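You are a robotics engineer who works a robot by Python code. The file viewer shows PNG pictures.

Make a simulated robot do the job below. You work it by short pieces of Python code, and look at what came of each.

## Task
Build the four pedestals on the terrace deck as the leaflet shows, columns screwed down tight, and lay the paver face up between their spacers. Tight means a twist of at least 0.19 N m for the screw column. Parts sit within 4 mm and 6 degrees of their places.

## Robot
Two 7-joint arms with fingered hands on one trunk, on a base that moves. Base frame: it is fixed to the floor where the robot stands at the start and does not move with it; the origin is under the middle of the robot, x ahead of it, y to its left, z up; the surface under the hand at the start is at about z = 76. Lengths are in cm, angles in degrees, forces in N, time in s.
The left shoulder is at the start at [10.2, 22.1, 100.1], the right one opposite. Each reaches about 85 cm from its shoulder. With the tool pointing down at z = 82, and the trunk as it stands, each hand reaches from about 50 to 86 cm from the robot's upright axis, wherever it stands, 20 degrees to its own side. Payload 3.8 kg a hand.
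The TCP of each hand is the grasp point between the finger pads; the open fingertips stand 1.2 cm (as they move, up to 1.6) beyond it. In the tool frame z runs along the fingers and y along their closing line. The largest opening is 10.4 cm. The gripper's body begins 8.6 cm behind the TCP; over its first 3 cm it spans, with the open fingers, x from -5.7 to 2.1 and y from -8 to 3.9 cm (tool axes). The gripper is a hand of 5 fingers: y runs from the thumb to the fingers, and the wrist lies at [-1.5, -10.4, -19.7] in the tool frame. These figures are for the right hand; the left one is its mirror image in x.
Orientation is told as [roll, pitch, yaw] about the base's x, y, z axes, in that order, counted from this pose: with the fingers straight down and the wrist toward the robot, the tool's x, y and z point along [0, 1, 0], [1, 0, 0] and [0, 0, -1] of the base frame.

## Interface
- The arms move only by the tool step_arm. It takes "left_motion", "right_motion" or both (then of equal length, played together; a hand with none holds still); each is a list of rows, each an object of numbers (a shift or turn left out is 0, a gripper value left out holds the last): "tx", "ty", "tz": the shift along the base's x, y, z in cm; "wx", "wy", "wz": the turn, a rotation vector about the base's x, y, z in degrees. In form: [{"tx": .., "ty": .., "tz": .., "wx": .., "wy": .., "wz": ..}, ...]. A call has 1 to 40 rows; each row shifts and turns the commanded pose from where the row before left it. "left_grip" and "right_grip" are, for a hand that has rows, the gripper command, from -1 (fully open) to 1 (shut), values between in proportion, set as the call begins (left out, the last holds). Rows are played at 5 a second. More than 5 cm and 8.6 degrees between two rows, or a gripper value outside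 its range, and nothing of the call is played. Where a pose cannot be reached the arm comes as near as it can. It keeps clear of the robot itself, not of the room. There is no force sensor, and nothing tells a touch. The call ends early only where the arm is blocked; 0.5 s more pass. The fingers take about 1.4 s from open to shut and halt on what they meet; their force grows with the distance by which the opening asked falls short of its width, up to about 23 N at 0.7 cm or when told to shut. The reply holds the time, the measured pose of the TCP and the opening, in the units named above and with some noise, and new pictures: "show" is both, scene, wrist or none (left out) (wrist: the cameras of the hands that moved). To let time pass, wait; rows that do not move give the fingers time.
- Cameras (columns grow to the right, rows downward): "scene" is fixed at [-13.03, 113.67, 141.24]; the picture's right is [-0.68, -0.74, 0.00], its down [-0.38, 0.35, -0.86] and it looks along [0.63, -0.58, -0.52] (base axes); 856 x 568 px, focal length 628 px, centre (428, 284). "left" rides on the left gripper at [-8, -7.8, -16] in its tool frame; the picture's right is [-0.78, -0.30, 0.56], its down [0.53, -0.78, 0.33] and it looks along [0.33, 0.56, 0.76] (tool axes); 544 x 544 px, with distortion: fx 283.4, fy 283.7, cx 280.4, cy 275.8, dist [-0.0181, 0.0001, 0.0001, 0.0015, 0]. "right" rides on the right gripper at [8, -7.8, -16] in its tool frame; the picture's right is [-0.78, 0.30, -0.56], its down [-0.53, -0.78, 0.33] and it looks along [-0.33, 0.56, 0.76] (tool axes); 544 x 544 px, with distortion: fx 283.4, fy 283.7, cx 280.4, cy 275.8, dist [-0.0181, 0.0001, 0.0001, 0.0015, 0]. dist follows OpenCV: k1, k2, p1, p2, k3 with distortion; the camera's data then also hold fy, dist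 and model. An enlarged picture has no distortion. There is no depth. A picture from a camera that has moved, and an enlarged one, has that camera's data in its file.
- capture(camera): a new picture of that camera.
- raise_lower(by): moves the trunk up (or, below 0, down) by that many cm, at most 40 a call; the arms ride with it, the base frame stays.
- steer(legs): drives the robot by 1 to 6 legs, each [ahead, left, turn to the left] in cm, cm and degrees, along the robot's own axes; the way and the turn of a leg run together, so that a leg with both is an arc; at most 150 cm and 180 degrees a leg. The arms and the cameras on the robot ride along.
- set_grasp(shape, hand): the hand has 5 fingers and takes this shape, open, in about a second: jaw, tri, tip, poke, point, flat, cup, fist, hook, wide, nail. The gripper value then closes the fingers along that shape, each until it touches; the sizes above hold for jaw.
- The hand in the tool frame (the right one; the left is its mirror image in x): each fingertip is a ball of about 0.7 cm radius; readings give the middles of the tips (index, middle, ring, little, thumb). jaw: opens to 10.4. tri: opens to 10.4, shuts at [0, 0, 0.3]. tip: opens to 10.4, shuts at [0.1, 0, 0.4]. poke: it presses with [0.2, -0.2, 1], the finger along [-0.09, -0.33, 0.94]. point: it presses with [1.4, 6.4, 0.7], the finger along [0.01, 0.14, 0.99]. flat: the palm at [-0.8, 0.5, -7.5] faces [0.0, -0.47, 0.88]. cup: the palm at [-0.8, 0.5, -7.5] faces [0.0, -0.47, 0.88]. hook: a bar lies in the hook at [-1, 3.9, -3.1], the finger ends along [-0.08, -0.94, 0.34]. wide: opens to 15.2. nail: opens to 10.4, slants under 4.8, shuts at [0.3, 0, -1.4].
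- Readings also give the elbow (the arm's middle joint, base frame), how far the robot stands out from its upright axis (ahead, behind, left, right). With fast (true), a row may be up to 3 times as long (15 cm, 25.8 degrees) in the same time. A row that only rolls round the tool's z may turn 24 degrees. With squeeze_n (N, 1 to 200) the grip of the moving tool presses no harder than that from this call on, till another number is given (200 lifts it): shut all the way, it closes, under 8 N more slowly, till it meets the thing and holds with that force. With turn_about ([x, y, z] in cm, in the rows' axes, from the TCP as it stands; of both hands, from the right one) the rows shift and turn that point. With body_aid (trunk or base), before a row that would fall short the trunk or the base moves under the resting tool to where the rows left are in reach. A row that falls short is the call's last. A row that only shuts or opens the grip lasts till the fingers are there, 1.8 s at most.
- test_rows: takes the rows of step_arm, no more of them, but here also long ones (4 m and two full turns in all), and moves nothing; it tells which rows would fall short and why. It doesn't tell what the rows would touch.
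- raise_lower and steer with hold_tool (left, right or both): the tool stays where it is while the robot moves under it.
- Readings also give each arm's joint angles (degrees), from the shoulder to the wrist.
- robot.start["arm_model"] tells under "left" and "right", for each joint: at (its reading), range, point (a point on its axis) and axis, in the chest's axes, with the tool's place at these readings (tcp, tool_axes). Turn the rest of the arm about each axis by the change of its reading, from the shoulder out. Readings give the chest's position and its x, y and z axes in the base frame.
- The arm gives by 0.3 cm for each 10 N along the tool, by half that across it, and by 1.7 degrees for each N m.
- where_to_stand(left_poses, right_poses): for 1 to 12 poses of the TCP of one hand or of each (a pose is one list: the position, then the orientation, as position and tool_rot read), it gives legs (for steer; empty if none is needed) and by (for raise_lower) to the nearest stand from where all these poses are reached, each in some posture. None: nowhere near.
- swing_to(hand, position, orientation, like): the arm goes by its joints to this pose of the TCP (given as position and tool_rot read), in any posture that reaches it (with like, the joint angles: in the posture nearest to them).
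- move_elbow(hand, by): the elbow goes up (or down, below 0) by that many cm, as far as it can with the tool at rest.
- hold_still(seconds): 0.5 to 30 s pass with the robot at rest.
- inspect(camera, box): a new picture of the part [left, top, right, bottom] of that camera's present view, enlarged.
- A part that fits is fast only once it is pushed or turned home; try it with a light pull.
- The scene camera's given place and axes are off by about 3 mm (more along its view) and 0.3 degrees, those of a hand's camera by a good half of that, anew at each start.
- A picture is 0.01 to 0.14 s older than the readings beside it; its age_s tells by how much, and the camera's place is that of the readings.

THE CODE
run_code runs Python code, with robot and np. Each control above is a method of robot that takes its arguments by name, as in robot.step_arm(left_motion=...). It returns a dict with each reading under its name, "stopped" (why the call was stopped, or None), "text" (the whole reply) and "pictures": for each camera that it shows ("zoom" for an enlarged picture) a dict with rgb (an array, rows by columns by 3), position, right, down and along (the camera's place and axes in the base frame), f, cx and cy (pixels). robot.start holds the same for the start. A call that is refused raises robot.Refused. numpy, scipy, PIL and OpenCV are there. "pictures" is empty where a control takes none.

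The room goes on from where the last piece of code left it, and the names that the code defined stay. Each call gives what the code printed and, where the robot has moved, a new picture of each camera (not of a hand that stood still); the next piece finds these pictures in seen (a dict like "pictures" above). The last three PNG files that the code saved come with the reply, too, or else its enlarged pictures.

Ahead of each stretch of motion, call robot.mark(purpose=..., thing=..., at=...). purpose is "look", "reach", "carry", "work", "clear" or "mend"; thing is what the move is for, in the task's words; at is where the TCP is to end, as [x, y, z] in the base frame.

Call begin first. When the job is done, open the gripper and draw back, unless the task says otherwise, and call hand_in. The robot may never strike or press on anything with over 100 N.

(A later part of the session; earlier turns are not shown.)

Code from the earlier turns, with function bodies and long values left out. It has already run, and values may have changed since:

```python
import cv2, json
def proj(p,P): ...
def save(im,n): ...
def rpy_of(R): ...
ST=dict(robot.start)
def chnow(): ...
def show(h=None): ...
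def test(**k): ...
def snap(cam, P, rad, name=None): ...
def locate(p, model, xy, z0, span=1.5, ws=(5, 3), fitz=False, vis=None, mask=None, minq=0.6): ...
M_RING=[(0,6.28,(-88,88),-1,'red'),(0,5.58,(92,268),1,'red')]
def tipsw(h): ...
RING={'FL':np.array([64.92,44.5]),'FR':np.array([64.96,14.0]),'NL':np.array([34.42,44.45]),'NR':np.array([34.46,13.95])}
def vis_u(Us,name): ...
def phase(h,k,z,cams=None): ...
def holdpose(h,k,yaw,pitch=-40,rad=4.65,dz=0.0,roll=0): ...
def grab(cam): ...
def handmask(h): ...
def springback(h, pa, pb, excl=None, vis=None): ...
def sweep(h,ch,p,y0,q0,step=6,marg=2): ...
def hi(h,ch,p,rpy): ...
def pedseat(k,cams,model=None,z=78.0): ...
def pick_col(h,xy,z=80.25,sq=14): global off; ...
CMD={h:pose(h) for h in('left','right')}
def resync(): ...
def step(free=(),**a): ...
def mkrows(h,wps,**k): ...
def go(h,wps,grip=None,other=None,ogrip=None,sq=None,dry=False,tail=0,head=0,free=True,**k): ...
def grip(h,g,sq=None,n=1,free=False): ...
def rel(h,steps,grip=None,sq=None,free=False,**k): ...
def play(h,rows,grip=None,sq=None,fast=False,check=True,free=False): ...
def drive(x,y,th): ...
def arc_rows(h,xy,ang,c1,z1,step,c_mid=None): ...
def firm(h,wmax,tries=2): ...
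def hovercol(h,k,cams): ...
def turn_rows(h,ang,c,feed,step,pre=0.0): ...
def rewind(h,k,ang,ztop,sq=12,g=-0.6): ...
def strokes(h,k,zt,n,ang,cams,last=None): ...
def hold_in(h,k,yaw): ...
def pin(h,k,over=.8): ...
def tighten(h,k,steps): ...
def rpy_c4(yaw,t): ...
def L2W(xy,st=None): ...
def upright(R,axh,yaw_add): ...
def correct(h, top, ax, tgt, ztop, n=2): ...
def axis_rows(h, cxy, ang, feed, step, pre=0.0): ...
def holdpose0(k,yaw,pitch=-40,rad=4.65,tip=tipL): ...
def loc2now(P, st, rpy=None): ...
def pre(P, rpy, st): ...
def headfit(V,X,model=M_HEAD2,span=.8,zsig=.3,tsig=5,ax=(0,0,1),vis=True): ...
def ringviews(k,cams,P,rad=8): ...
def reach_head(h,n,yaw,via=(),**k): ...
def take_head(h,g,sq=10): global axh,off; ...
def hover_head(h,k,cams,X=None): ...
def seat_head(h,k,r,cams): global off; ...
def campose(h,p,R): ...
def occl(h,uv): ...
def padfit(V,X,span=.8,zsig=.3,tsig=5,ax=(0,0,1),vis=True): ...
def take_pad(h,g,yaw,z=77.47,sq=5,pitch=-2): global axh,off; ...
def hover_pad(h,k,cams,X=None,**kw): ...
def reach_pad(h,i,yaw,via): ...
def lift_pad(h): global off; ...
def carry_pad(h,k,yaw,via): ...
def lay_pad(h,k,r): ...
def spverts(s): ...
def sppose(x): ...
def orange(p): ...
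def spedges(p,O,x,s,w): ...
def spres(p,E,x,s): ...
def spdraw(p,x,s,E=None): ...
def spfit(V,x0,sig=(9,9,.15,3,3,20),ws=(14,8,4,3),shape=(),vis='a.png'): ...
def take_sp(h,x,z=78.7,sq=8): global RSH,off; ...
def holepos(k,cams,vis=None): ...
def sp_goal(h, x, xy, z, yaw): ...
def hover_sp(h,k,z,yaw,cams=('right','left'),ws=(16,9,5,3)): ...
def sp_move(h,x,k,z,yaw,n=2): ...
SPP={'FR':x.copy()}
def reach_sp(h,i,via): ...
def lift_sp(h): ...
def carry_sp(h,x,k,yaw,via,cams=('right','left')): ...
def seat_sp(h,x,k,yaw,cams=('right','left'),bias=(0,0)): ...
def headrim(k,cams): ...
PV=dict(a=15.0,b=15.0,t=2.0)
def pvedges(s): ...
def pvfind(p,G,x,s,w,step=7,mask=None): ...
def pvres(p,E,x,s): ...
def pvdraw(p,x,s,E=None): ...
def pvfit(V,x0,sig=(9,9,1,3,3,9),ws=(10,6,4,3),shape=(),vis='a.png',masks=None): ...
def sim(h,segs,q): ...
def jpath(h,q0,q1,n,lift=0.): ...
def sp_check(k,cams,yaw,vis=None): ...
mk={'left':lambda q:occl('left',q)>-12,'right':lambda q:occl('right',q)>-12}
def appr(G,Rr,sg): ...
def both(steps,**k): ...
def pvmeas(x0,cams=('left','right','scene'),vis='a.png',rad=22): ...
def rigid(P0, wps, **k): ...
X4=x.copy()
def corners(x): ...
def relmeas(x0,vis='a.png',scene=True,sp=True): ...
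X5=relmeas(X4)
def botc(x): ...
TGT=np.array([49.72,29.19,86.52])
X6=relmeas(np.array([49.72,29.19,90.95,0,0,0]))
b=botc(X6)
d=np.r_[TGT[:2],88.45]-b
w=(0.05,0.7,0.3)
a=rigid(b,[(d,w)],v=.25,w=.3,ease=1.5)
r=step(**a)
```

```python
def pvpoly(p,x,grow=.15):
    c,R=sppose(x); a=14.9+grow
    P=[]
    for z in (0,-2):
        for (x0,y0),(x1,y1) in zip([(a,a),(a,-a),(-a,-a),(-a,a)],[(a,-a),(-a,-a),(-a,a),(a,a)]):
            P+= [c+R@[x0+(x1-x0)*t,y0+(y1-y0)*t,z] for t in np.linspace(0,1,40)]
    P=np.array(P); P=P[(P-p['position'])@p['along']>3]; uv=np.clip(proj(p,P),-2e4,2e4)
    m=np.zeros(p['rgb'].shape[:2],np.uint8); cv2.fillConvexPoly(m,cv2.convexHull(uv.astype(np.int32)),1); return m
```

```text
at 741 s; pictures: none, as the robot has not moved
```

```python
_spedges=spedges
def spedges(p,O,x,s,w):
    E=_spedges(p,O,x,s,w)
    if 'occ' in p and len(E):
        u=np.clip(E[:,3].round().astype(int),0,O.shape[1]-1); v=np.clip(E[:,4].round().astype(int),0,O.shape[0]-1); E=E[p['occ'][v,u]==0]
    return E
def relmeas(x0,vis='a.png',scene=True):
    VV=[];MM=[];ims=[];x0=np.array(x0,float)
    for cam,k in (('left','FL'),('right','FR')):
        full=grab(cam); xx,_,_=pvfit([full],x0,masks=[mk[cam]],vis=None,ws=(14,10,6,4,3))
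        z=snap(cam,np.r_[SPP[k][:2],87.3],5.0); z['occ']=cv2.dilate(pvpoly(z,xx,.05),np.ones((15,15),np.uint8))
        zr=snap(cam,np.r_[RING[k],78.3],9); g=locate(zr,M_RING,RING[k],78.27,span=1.0); ro=g[0][:2]-RING[k]
        x,qq,s=spfit([z],[*(SPP[k][:2]+ro),86.55,0,0,SPP[k][5]],sig=(1,1,.1,.5,.5,20),ws=(10,7,4,3),vis=None); d=np.r_[SPP[k][:2]-x[:2],0]
        ims.append(spdraw(z,x,s,spedges(z,orange(z),x,s,3)))
        print(cam,k,'spacer off',(-d[:2]).round(2),'z %.2f yaw %.1f'%(x[2],x[5]-SPP[k][5]),qq,'ring off',ro.round(2),g[1:])
        W=[];Mk=[]
        for p,m in ((full,mk[cam]),(z,None)):
            q=dict(p); q['position']=p['position']+d; W.append(q); Mk.append(m)
        xx[:3]+=d
        xx,q_,_=pvfit(W,xx,masks=Mk,vis=None,ws=(8,6,4,3)); print('   paver',xx.round(2),q_,'corner-spacer',(corners(xx)[k]-np.r_[SPP[k][:2],86.52]).round(2))
        VV+=W; MM+=Mk; x1=xx
    if scene:
        p=snap('scene',(x0[0],x0[1],x0[2]-1),22); xx,q_,_=pvfit([p],x1,sig=(9,9,.05,3,3,9),vis=None,ws=(10,6,4,3)); print('scene paver',xx.round(2),q_)
    x,q,_=pvfit(VV,x1,masks=MM,vis=None,ws=(14,10,6,4,3)); print('joint',x.round(2),q)
    for k,c in corners(x).items(): print('  ',k,(c-np.r_[SPP[k][:2],86.52]).round(2))
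    save(np.hstack([pvdraw(VV[i],x,PV) for i in (1,3)]),'a.png'); save(np.hstack(ims),'b.png')
    return x
X7=relmeas(np.array([49.72,29.19,90.45,0,0,0]))
```

```text
left FL spacer off [-0.08  0.08] z 86.56 yaw 0.3 (0.42, [89], [-0.2]) ring off [-0.06  0.05] (0.3, 74)
   paver [49.71 29.23 90.35  0.06 -0.31  0.21] (0.2, [119, 87]) corner-spacer [-0.44 -0.33  1.93]
right FR spacer off [0.04 0.08] z 86.89 yaw 0.1 (0.47, [146], [-0.1]) ring off [0.12 0.18] (0.27, 69)
   paver [49.73 29.26 90.58 -0.39 -0.17 -0.06] (0.23, [129, 100]) corner-spacer [-0.44  0.44  2.2 ]
scene paver [49.59 29.47 90.57 -0.23  0.16  0.01] (0.26, [155])
joint [49.7  29.27 90.48  0.02 -0.36  0.24] (0.4, [119, 87, 129, 100])
   FL [-0.45 -0.28  2.06]
   FR [-0.38  0.54  2.05]
   NL [ 0.36 -0.37  1.87]
   NR [0.47 0.44 1.86]
at 741 s; pictures: a.png, b.png
```

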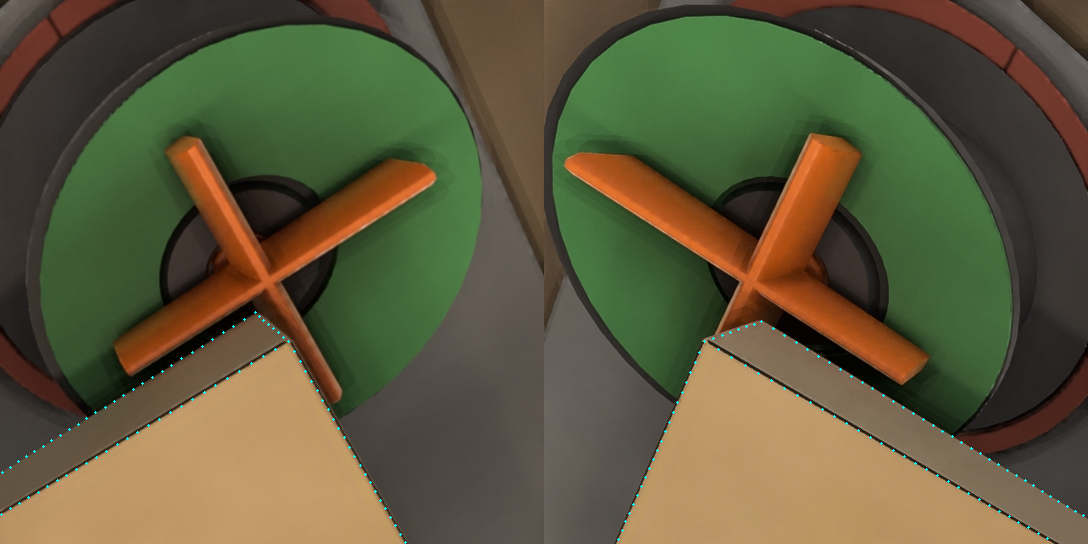

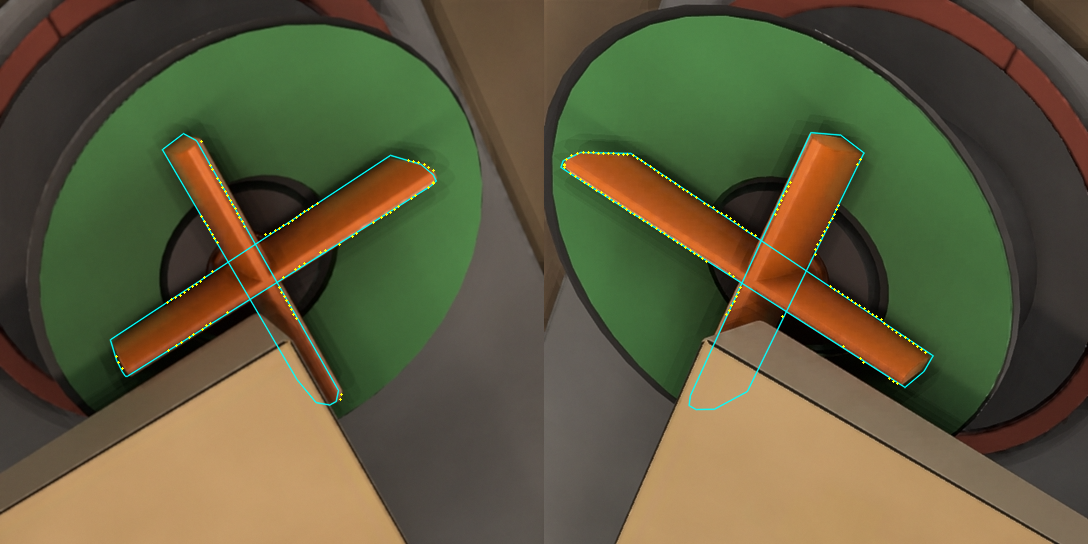

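```python
b=botc(X7); d=np.array([0.02,-0.05,-1.0]); w=(0,0.1,0)
a=rigid(b,[(d,w)],v=.3,w=.3,ease=1.5); print(d.round(2),len(a['left_motion']))
robot.mark(purpose='carry',thing='paver',at=[53.0,41.8,87.6])
assert test(**a)
r=step(**a); print(r['stopped']); show(); print(ST['left_fingertips'],ST['right_fingertips'])
X8=relmeas(np.array([49.72,29.22,89.4,0,0,0]))
```

```text
[ 0.02 -0.05 -1.  ] 5
None
left [53.1, 41.69, 88.5] [11.5, 53.7, 99.2] open 1.98 q [75.1, 45.7, -52.2, 100.4, 89.8, -100.0, 143.0] elbow [30.67, 73.05, 99.04]
right [50.2, 16.8, 88.81] [-12.1, 55.0, -100.1] open 1.86 q [73.4, 50.9, -50.5, 102.4, 93.4, -100.6, 135.9] elbow [24.76, -11.57, 98.74]
base [0.84, 33.27, -2.5] chest [4.83, 32.71, 108.33] t 742.7
[[-0.53, 1.98, 0.35], [1.1, 1.87, 0.58], [2.73, 2.42, 0.15], [4.32, 3.32, -1.34], [0.25, -1.49, 0.13]] [[0.58, 1.67, 0.38], [-1.04, 1.87, 0.44], [-2.72, 2.24, 0.12], [-4.25, 3.09, -1.21], [-0.19, -1.56, 0.21]]
left FL spacer off [-0.13 -0.06] z 86.57 yaw 0.0 (0.6, [99], [0.3]) ring off [-0.11 -0.06] (0.31, 68)
   paver [49.68 29.2  89.4  -0.18 -0.4  -0.11] (0.25, [120, 85]) corner-spacer [-0.38 -0.44  0.94]
right FR spacer off [0.17 0.13] z 86.54 yaw -0.2 (0.3, [125], [0.2]) ring off [0.16 0.15] (0.01, 62)
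   paver [49.64 29.17 89.41 -0.82 -0.11 -0.42] (0.25, [129, 100]) corner-spacer [-0.62  0.24  1.13]
scene paver [49.75 29.13 89.41 -0.68  0.09 -0.37] (0.21, [146])
joint [49.65 29.2  89.36 -0.5  -0.26 -0.36] (0.43, [120, 85, 130, 99])
   FL [-0.35 -0.52  0.78]
   FR [-0.59  0.3   1.04]
   NL [ 0.46 -0.3   0.64]
   NR [0.25 0.51 0.9 ]
at 743 s; pictures: scene, right, left, a.png, b.png
```

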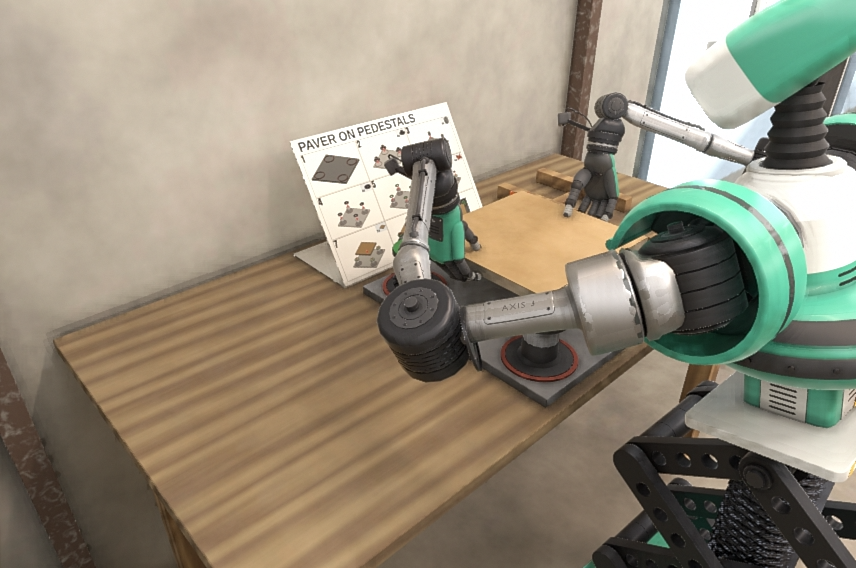

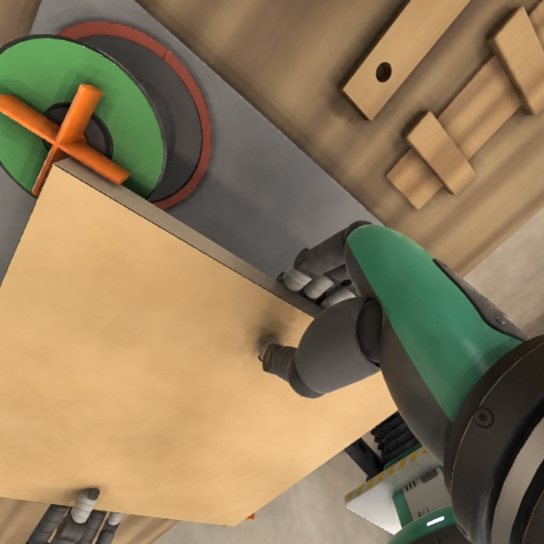

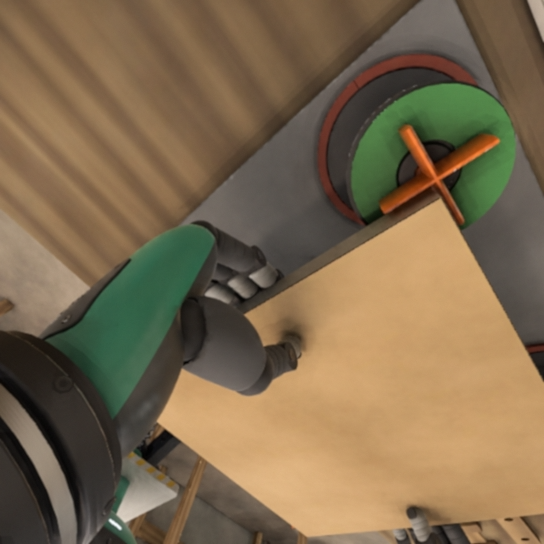

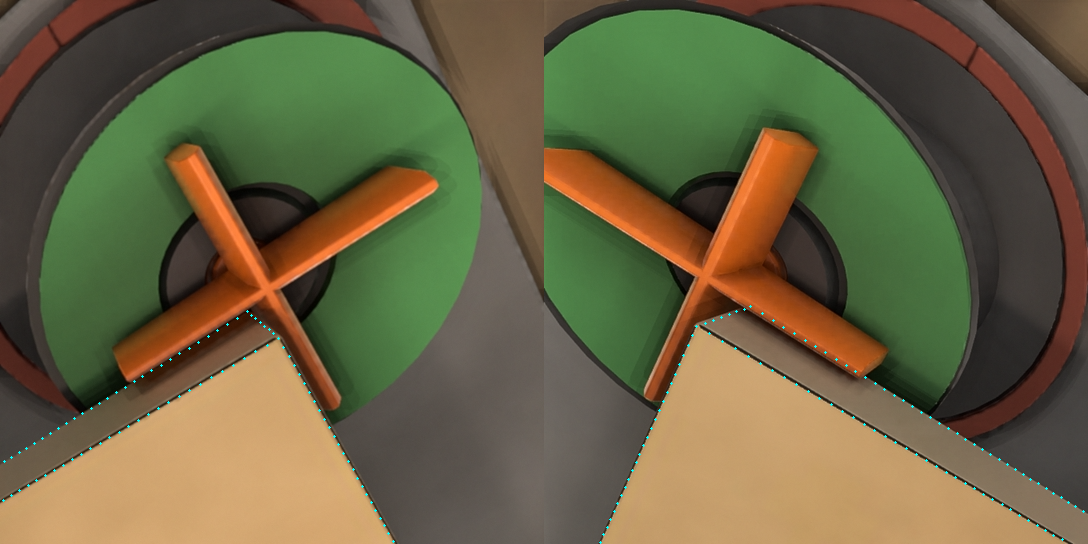

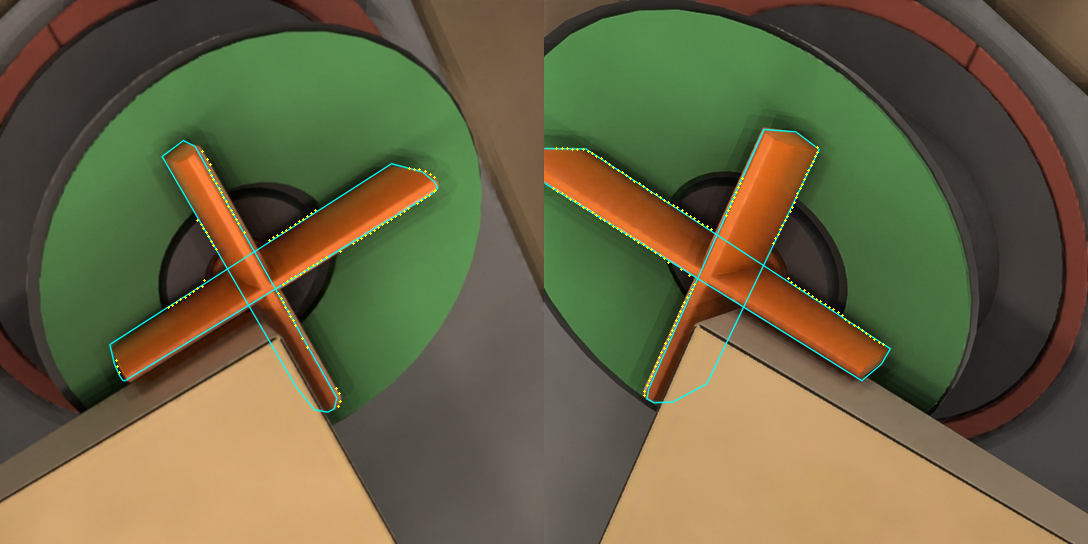

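```python
b=botc(X8); d=np.array([0.07,0.0,-1.15]); w=(0.45,0.15,0.3)
a=rigid(b,[(d,w)],v=.25,w=.3,ease=2); print(d.round(2),len(a['left_motion']))
assert test(**a)
r=step(**a); print(r['stopped']); show(); print(ST['left_fingertips'],ST['right_fingertips'])
X9=relmeas(np.array([49.72,29.19,88.55,0,0,0]))
for h in ('left','right'): print(h, np.round(tipsw(h),2))
```

```text
[ 0.07  0.   -1.15] 7
None
left [53.08, 41.78, 88.28] [11.8, 54.1, 100.3] open 1.93 q [74.4, 46.0, -52.1, 100.1, 89.7, -99.3, 143.1] elbow [30.17, 72.97, 98.51]
right [50.52, 16.49, 88.0] [-12.6, 55.9, -100.4] open 1.78 q [72.4, 50.8, -50.5, 101.0, 93.2, -99.7, 134.1] elbow [24.86, -11.59, 98.57]
base [0.85, 33.27, -2.5] chest [4.63, 32.7, 108.39] t 744.5
[[-0.61, 1.94, 0.39], [1.0, 1.88, 0.64], [2.73, 2.46, 0.26], [4.27, 2.98, -1.22], [0.1, -0.68, -0.18]] [[0.74, 1.78, 0.52], [-1.07, 1.81, 0.59], [-2.78, 2.31, 0.16], [-4.29, 2.69, -1.32], [-0.12, -0.79, -0.08]]
left FL spacer off [-0.06  0.07] z 86.58 yaw 0.4 (0.54, [98], [0.6]) ring off [-0.03  0.08] (0.27, 67)
   paver [49.75 29.15 88.53  0.11 -0.31  0.12] (0.21, [121, 71]) corner-spacer [-0.37 -0.42  0.12]
right FR spacer off [0.02 0.12] z 86.39 yaw 0.1 (0.33, [136], [1.0]) ring off [-0.01  0.1 ] (0.23, 62)
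   paver [49.68 29.12 88.48 -0.12 -0.07 -0.16] (0.23, [130, 101]) corner-spacer [-0.51  0.28  0.01]
scene paver [49.85 29.06 88.48 -0.13  0.06  0.2 ] (0.24, [155])
joint [49.71 29.15 88.46 -0.07 -0.03 -0.21] (0.29, [121, 71, 130, 101])
   FL [-0.34 -0.52 -0.08]
   FR [-0.5   0.3  -0.04]
   NL [ 0.47 -0.38 -0.09]
   NR [ 0.34  0.43 -0.05]
left [[53.46 42.59 86.41]
 [51.85 42.33 86.51]
 [50.1  42.95 86.47]
 [48.6  44.44 87.08]
 [53.06 41.53 88.95]]
right [[51.04 15.94 86.15]
 [49.23 15.98 86.31]
 [47.52 15.35 86.34]
 [46.08 13.9  87.02]
 [50.49 16.86 88.71]]
at 746 s; pictures: scene, right, left, a.png, b.png
```

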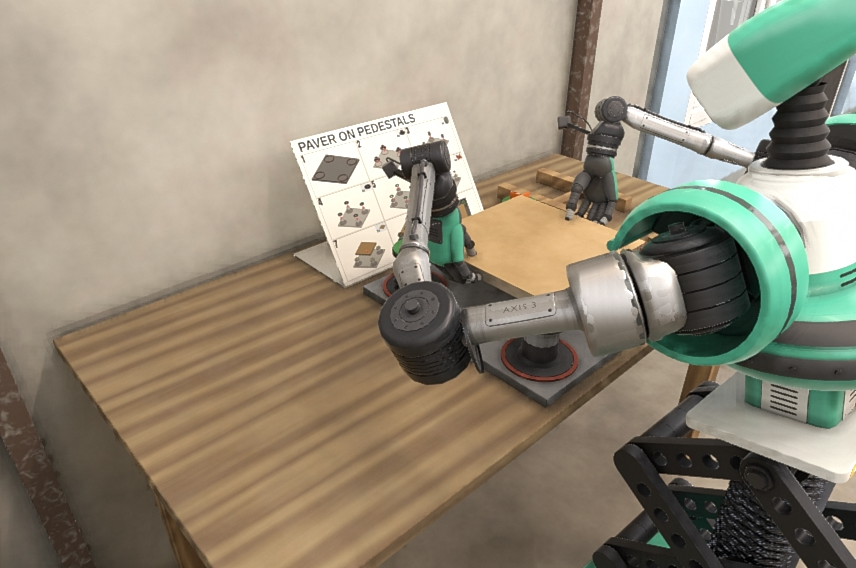

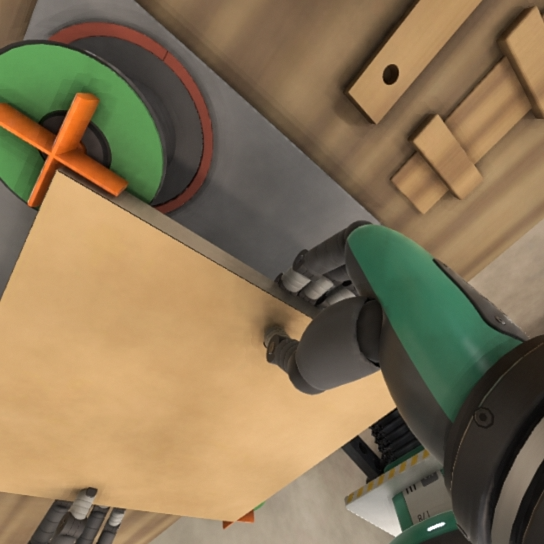

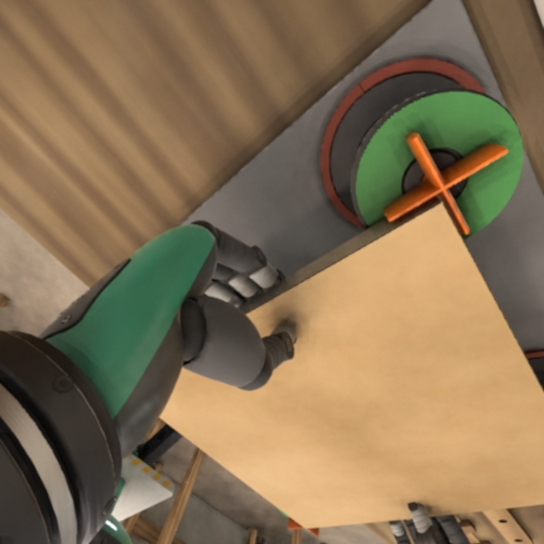

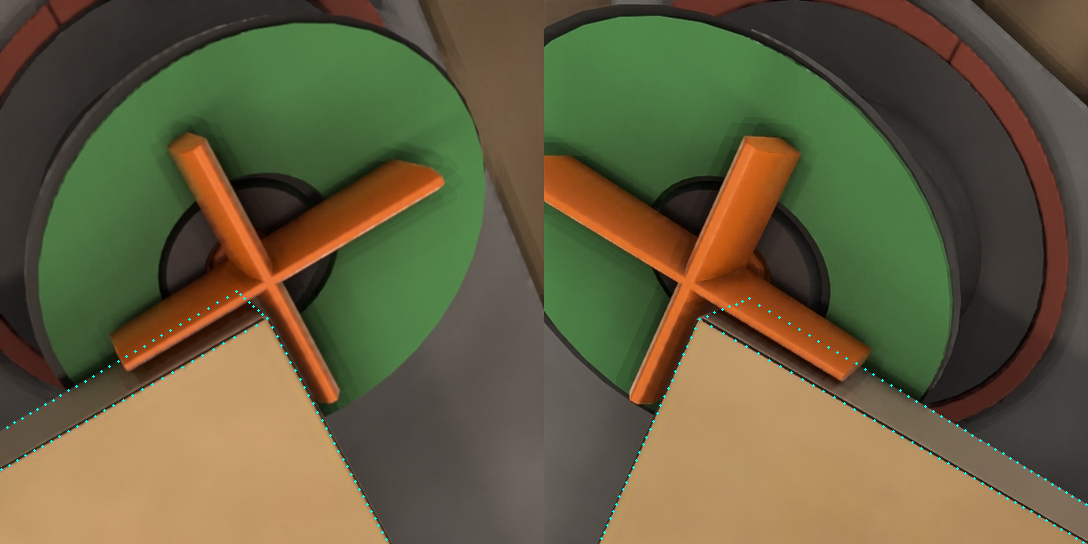

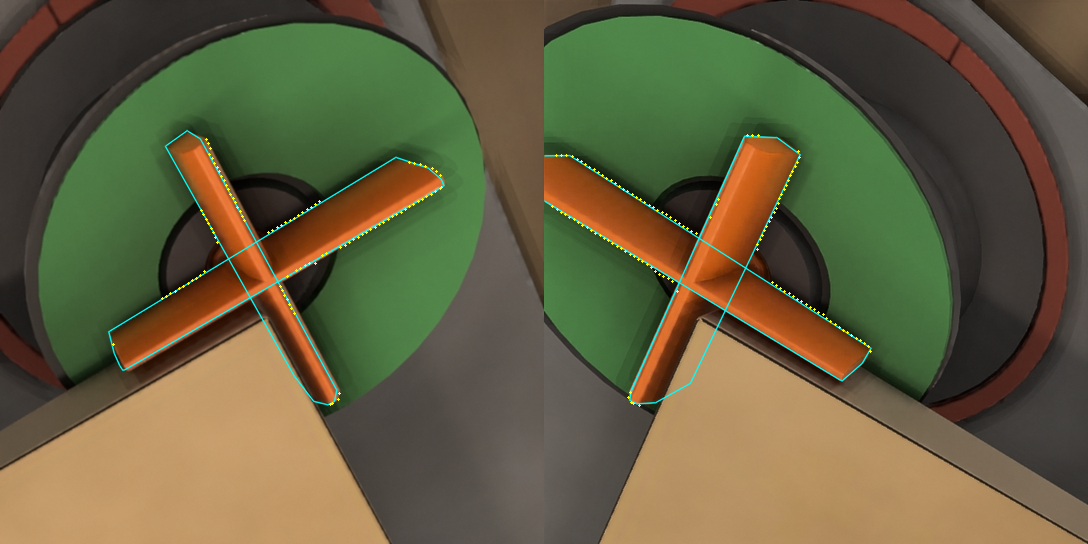

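```python
r=robot.test_rows(left_motion=[{'tx':0}],right_motion=[{'tx':0}]); print(r['text'])
for c in ('left','right'):
    p=robot.capture(camera=c); print(p['text'][:400]); print(p['pictures'][c]['position'])
zs=[]
for c in ('left','right'):
    z=robot.inspect(camera=c,box=[180,210,340,370] if c=='left' else [230,210,390,370])['pictures']['zoom']; zs.append(z['rgb'])
save(np.hstack(zs),'a.png')
z=snap('scene',(50,38,87),9); save(z['rgb'],'b.png')
z1=robot.inspect(camera='left',box=[250,454,480,544])['pictures']['zoom']['rgb']; z2=robot.inspect(camera='right',box=[30,454,280,544])['pictures']['zoom']['rgb']
print(z1.shape,z2.shape); save(np.vstack([z1,z2]),'c.png')
```

```text
every row is in reach
left fingertips at the last pose, as now bent (base frame): [[53.4, 42.5, 85.7], [51.8, 42.3, 85.8], [50.1, 43.0, 85.6], [48.6, 44.4, 86.3], [53.0, 41.5, 88.1]]
right fingertips at the last pose, as now bent (base frame): [[50.9, 16.3, 85.6], [49.1, 16.3, 85.7], [47.4, 15.7, 85.8], [46.0, 14.1, 86.3], [50.4, 17.2, 88.1]]
taken
[ 62.78  50.52 102.78]
taken
[ 60.38   7.4  102.16]
(544, 544, 3) (544, 544, 3)
at 746 s; pictures: scene, a.png, b.png, c.png
```

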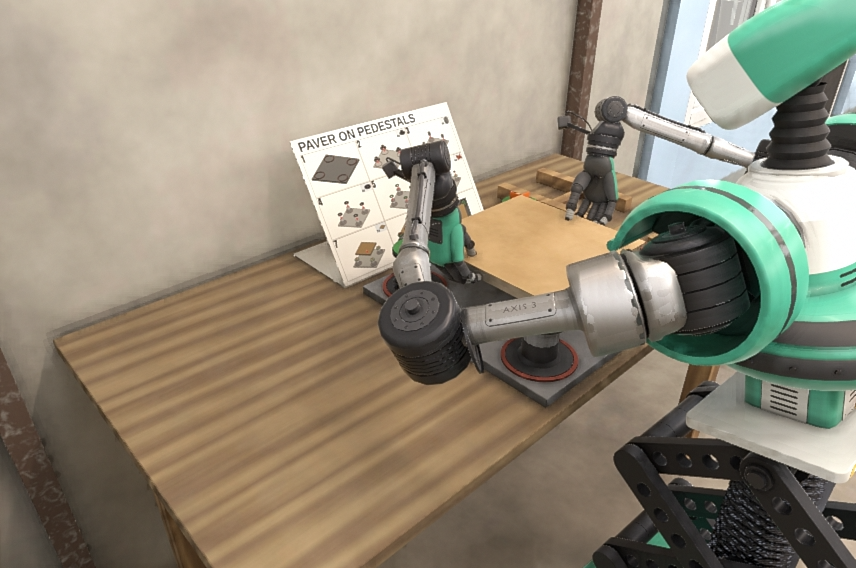

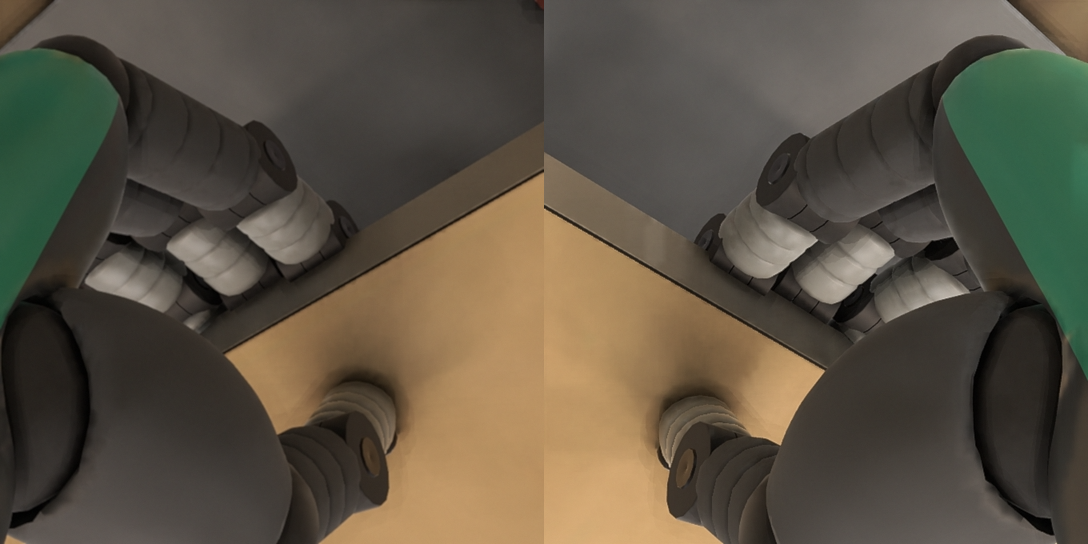

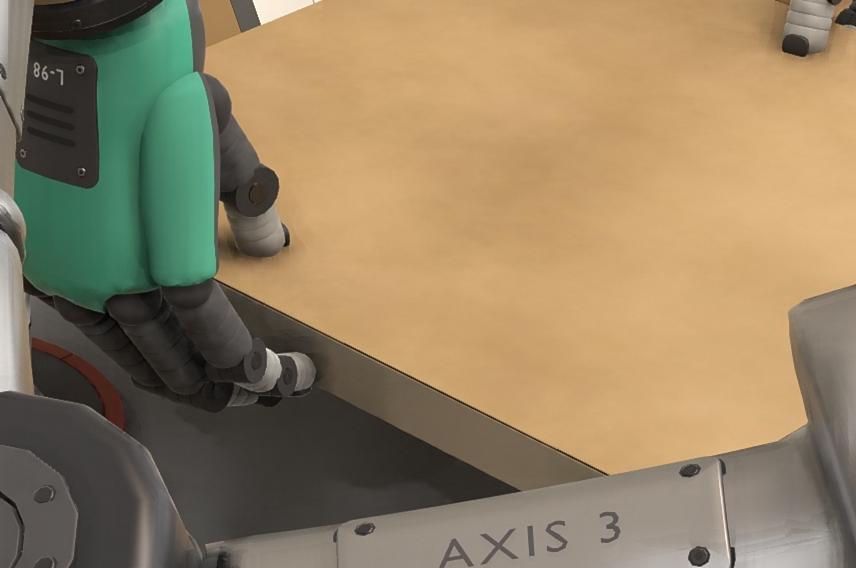

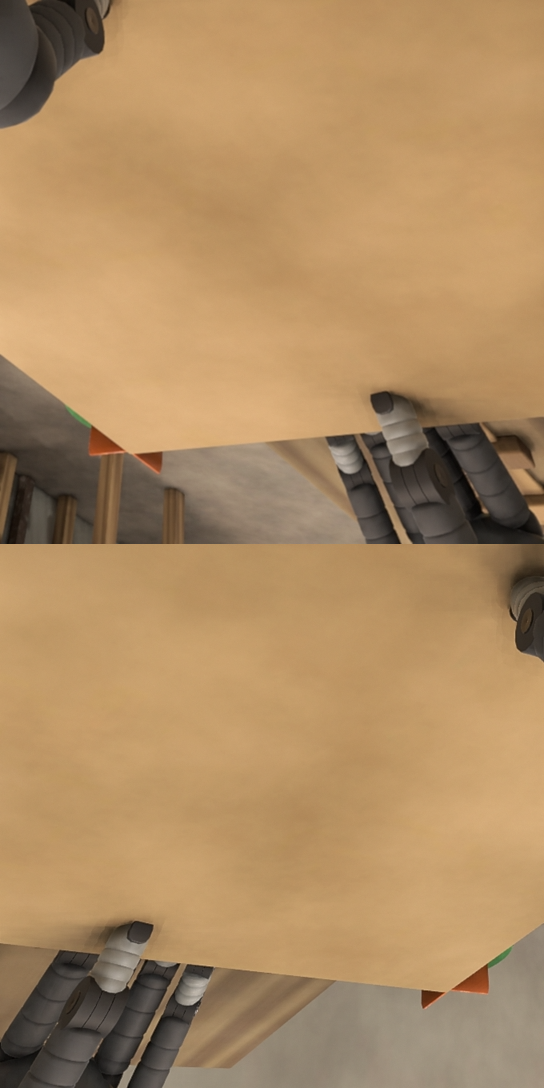

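```python
print(CMD['left'][0],CMD['right'][0],rpy_of(CMD['left'][1]),rpy_of(CMD['right'][1]))
pl,Rl=CMD['left']; pr,Rr=CMD['right']
for pitch in (55,45):
    WL=[(pl+[0,3.8,0],None),(pl+[0,5,6],None),(pl+[-1,6,14],(0,pitch,90))]
    WR=[(pr+[0,-3.8,0],None),(pr+[0,-5,6],None),(pr+[-1,-6,14],(0,pitch,-90))]
    print(pitch,go('left',WL,other=WR,dry=True))
    sim('left',[(chnow(),WL)],None); sim('right',[(chnow(),WR)],None)
```

```text
[52.86 41.75 87.46] [50.53 16.66 87.25] [11.95 53.26 99.94] [ -12.92   55.49 -100.08]
55 True
pred: max err 0.02 end q [  85.   53.  -43.  103.   98. -110.  142.] critical elbow [29.8 73.8 98.6]
   min [  74.   48.  -52.  100.   90. -110.  139.] max [ 85.  53. -43. 103.  98. -99. 142.] step 4.0
pred: max err 0.02 end q [  84.   57.  -42.  102.  100. -111.  133.] critical elbow [ 24.3 -12.   98.9]
   min [  72.   52.  -50.   98.   93. -111.  129.] max [  84.   57.  -42.  102.  100. -100.  133.] step 4.0
45 True
pred: max err 0.02 end q [  94.   51.  -53.  102.   96. -114.  145.] critical elbow [29.8 73.8 98.6]
   min [  74.   48.  -53.  100.   90. -114.  139.] max [ 94.  51. -48. 102.  96. -99. 145.] step 7.0
pred: max err 0.02 end q [  94.   55.  -53.  102.   97. -114.  136.] critical elbow [ 24.3 -12.   98.9]
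   min [  72.   52.  -53.   98.   93. -114.  129.] max [  94.   55.  -47.  102.   98. -100.  136.] step 8.0
at 746 s; pictures: scene
```

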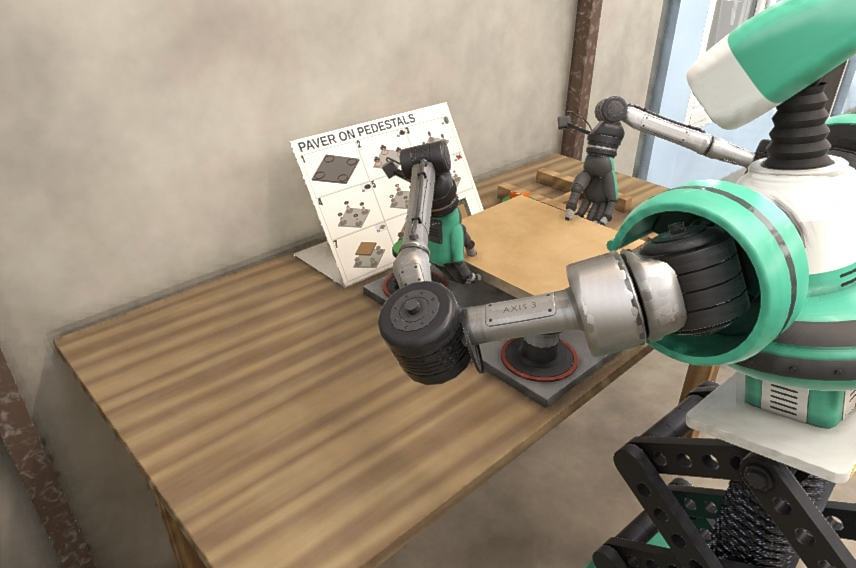

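```python
robot.mark(purpose='clear',thing='paver',at=[51.9,47.8,101.5])
r=step(left_motion=[{'tx':0}],right_motion=[{'tx':0}],left_grip=-0.5,right_grip=-0.5); print(r['stopped']); show()
for h in ('left','right'): print(h, np.round(tipsw(h),2))
X10=relmeas(np.array([49.72,29.17,88.52,0,0,0]))
```

```text
None
left [53.04, 41.62, 87.54] [11.7, 53.4, 99.7] open 7.6 q [74.3, 45.2, -52.9, 99.6, 88.8, -99.3, 142.7] elbow [30.54, 72.69, 98.14]
right [50.35, 16.9, 87.37] [-12.6, 55.4, -99.8] open 7.78 q [72.1, 50.3, -51.2, 100.7, 92.4, -99.4, 133.7] elbow [25.04, -11.35, 98.51]
base [0.84, 33.27, -2.5] chest [4.44, 32.61, 108.44] t 748.2
left [[53.13 43.96 83.54]
 [51.42 43.99 83.79]
 [49.89 44.32 84.13]
 [48.44 45.45 85.1 ]
 [53.45 38.65 91.17]]
right [[50.5  14.61 83.36]
 [48.7  14.6  83.51]
 [47.08 14.35 83.89]
 [45.77 13.06 84.83]
 [50.78 19.81 91.1 ]]
left FL spacer off [-0.06  0.04] z 86.57 yaw 0.3 (0.54, [98], [0.4]) ring off [-0.04  0.03] (0.23, 67)
   paver [49.74 29.16 88.45  0.21 -0.24  0.01] (0.18, [117, 72]) corner-spacer [-0.36 -0.45  0.05]
right FR spacer off [0.04 0.01] z 86.56 yaw 0.1 (0.37, [125], [0.4]) ring off [0.05 0.05] (0.22, 63)
   paver [49.71 29.15 88.56 -0.12 -0.1  -0.12] (0.23, [131, 105]) corner-spacer [-0.47  0.32  0.1 ]
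scene paver [49.76 29.2  88.56 -0.01  0.07  0.03] (0.27, [152])
joint [49.72 29.18 88.5   0.16 -0.23 -0.04] (0.36, [119, 72, 131, 106])
   FL [-0.36 -0.44  0.08]
   FR [-0.44  0.38 -0.  ]
   NL [ 0.45 -0.38 -0.04]
   NR [ 0.41  0.43 -0.12]
at 748 s; pictures: scene, right, left, a.png, b.png
```

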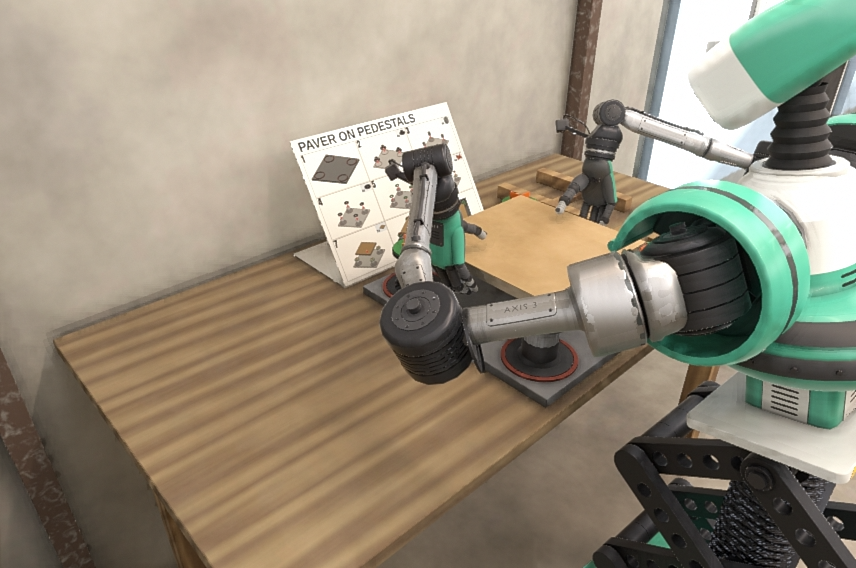

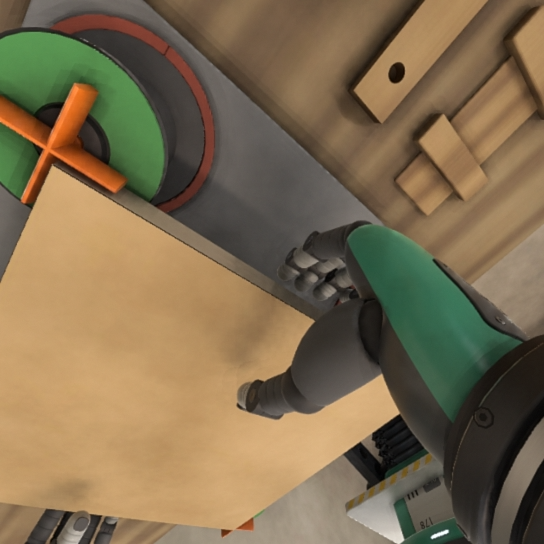

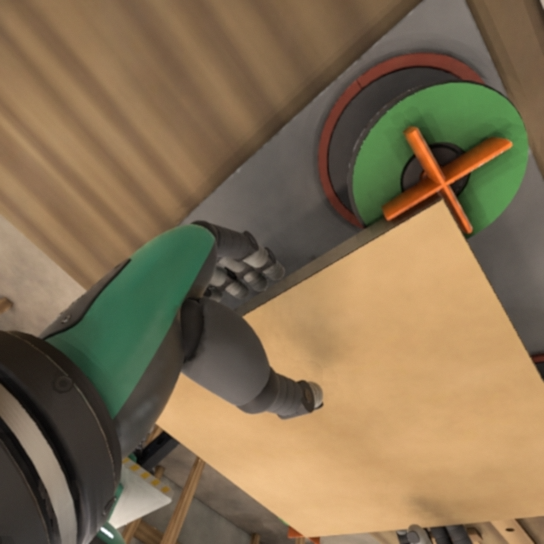

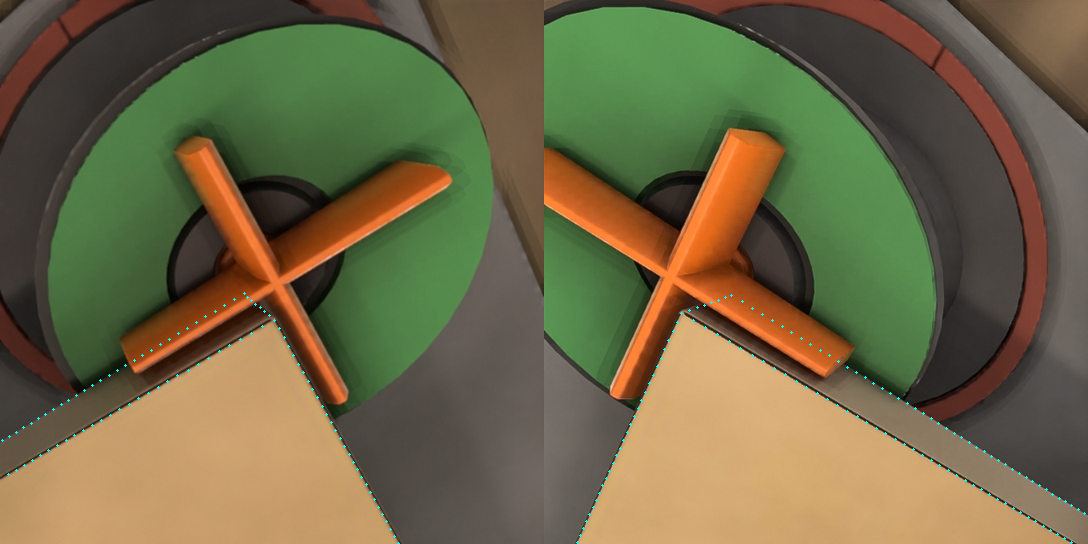

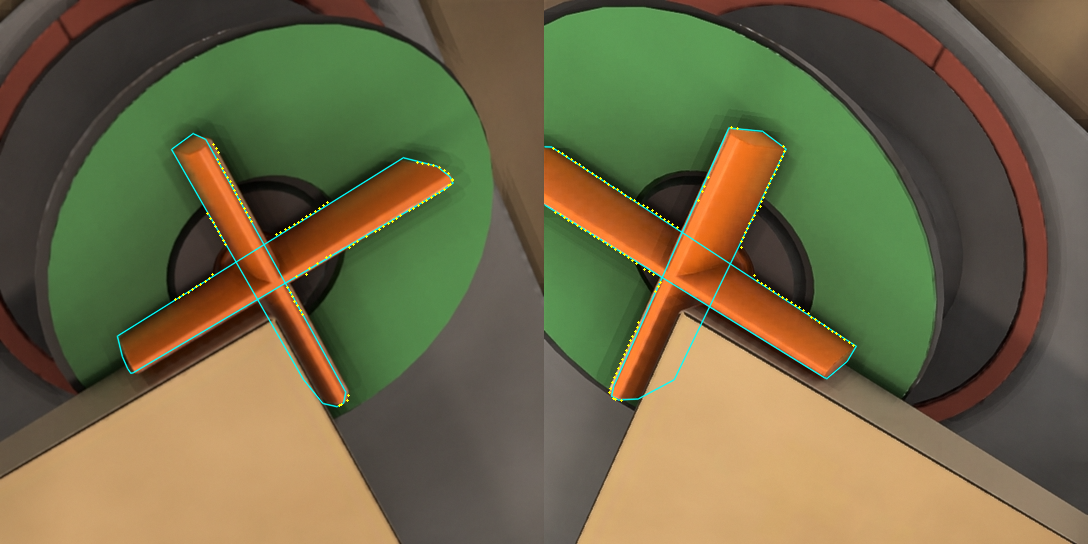

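```python
pl,Rl=CMD['left']; pr,Rr=CMD['right']
WL=[(pl+[0,4,0],None),(pl+[0,5,6],None),(pl+[-1,6,14],(0,55,90))]
WR=[(pr+[0,-4,0],None),(pr+[0,-5,6],None),(pr+[-1,-6,14],(0,55,-90))]
r=go('left',WL,other=WR,grip=-1,ogrip=-1,v=2.8,blend=2); print(r['stopped']); show()
for h in ('left','right'): print(h, np.round(tipsw(h),2))
```

```text
None
left [52.14, 47.48, 101.49] [-0.5, 55.4, 89.5] open 10.19 q [91.4, 56.1, -52.0, 102.7, 102.1, -104.8, 141.4] elbow [28.53, 76.91, 105.3]
right [49.45, 10.83, 101.48] [0.2, 55.0, -89.6] open 9.89 q [90.0, 59.4, -50.2, 101.5, 103.7, -107.5, 132.6] elbow [22.95, -14.38, 105.45]
base [0.84, 33.27, -2.5] chest [4.58, 32.6, 108.32] t 750.3
left [[ 52.77  50.54  96.58]
 [ 51.03  50.41  96.41]
 [ 49.44  50.81  96.59]
 [ 47.92  52.    98.06]
 [ 52.04  43.88 106.3 ]]
right [[ 50.03   7.69  96.57]
 [ 48.37   7.8   96.46]
 [ 46.74   7.53  96.55]
 [ 45.21   5.97  97.85]
 [ 49.49  14.38 106.21]]
at 750 s; pictures: scene, right, left
```

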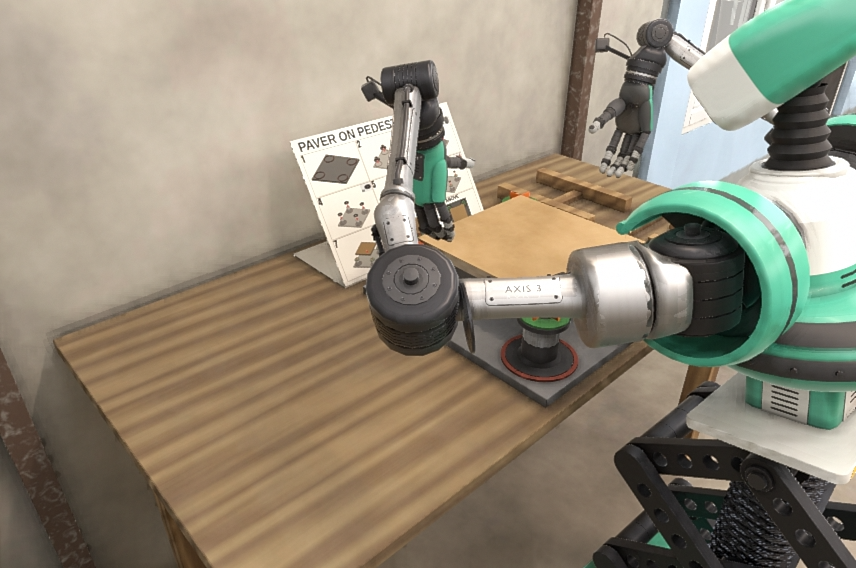

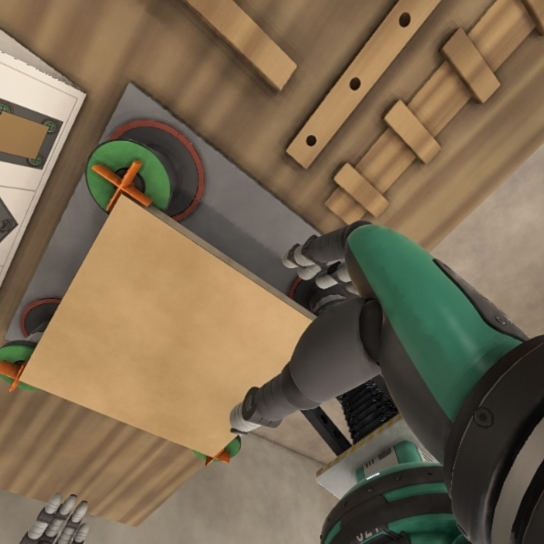

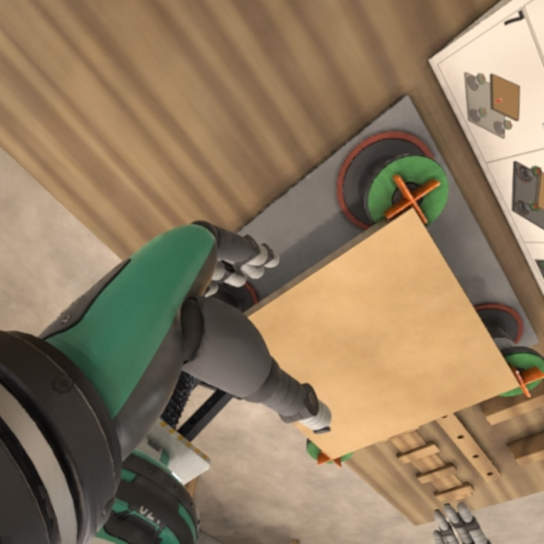

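```python
ims=[]
for cam,k in (('left','FL'),('right','FR'),('right','NL'),('left','NR')):
    z=snap(cam,np.r_[SPP[k][:2],87.0],6); ims.append(cv2.resize(z['rgb'],(480,480)))
save(np.hstack(ims),'a.png')
ims=[]
for cam in ('left','right','scene'):
    p=grab(cam); im=p['rgb'].copy()
    for x in range(-80,-30,10):
        for y in range(-10,80,10):
            P=np.array([x,y,0.])
            if (P-p['position'])@p['along']>5:
                u,v=proj(p,P)[0]
                if 0<=u<im.shape[1] and 0<=v<im.shape[0]: cv2.circle(im,(int(u),int(v)),2,(255,0,255),-1)
    ims.append(im[:544])
save(np.hstack(ims),'b.png')
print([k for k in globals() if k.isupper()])
```

```text
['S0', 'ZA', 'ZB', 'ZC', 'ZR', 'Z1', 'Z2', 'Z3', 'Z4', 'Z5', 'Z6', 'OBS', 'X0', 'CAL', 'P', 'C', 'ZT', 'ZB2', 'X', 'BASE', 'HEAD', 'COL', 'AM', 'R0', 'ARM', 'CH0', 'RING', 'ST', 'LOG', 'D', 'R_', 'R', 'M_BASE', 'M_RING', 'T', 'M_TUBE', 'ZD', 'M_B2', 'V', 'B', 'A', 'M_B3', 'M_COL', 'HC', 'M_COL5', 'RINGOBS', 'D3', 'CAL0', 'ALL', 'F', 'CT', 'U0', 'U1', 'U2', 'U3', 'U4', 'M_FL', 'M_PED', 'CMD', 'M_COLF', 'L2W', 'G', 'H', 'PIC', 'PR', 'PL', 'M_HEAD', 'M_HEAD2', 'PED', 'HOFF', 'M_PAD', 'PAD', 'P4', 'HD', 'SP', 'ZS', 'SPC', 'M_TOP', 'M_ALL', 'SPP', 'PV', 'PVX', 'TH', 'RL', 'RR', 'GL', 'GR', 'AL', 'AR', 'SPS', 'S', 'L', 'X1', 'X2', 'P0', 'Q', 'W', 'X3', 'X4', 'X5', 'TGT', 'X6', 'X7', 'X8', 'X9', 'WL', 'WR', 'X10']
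at 750 s; pictures: a.png, b.png
```

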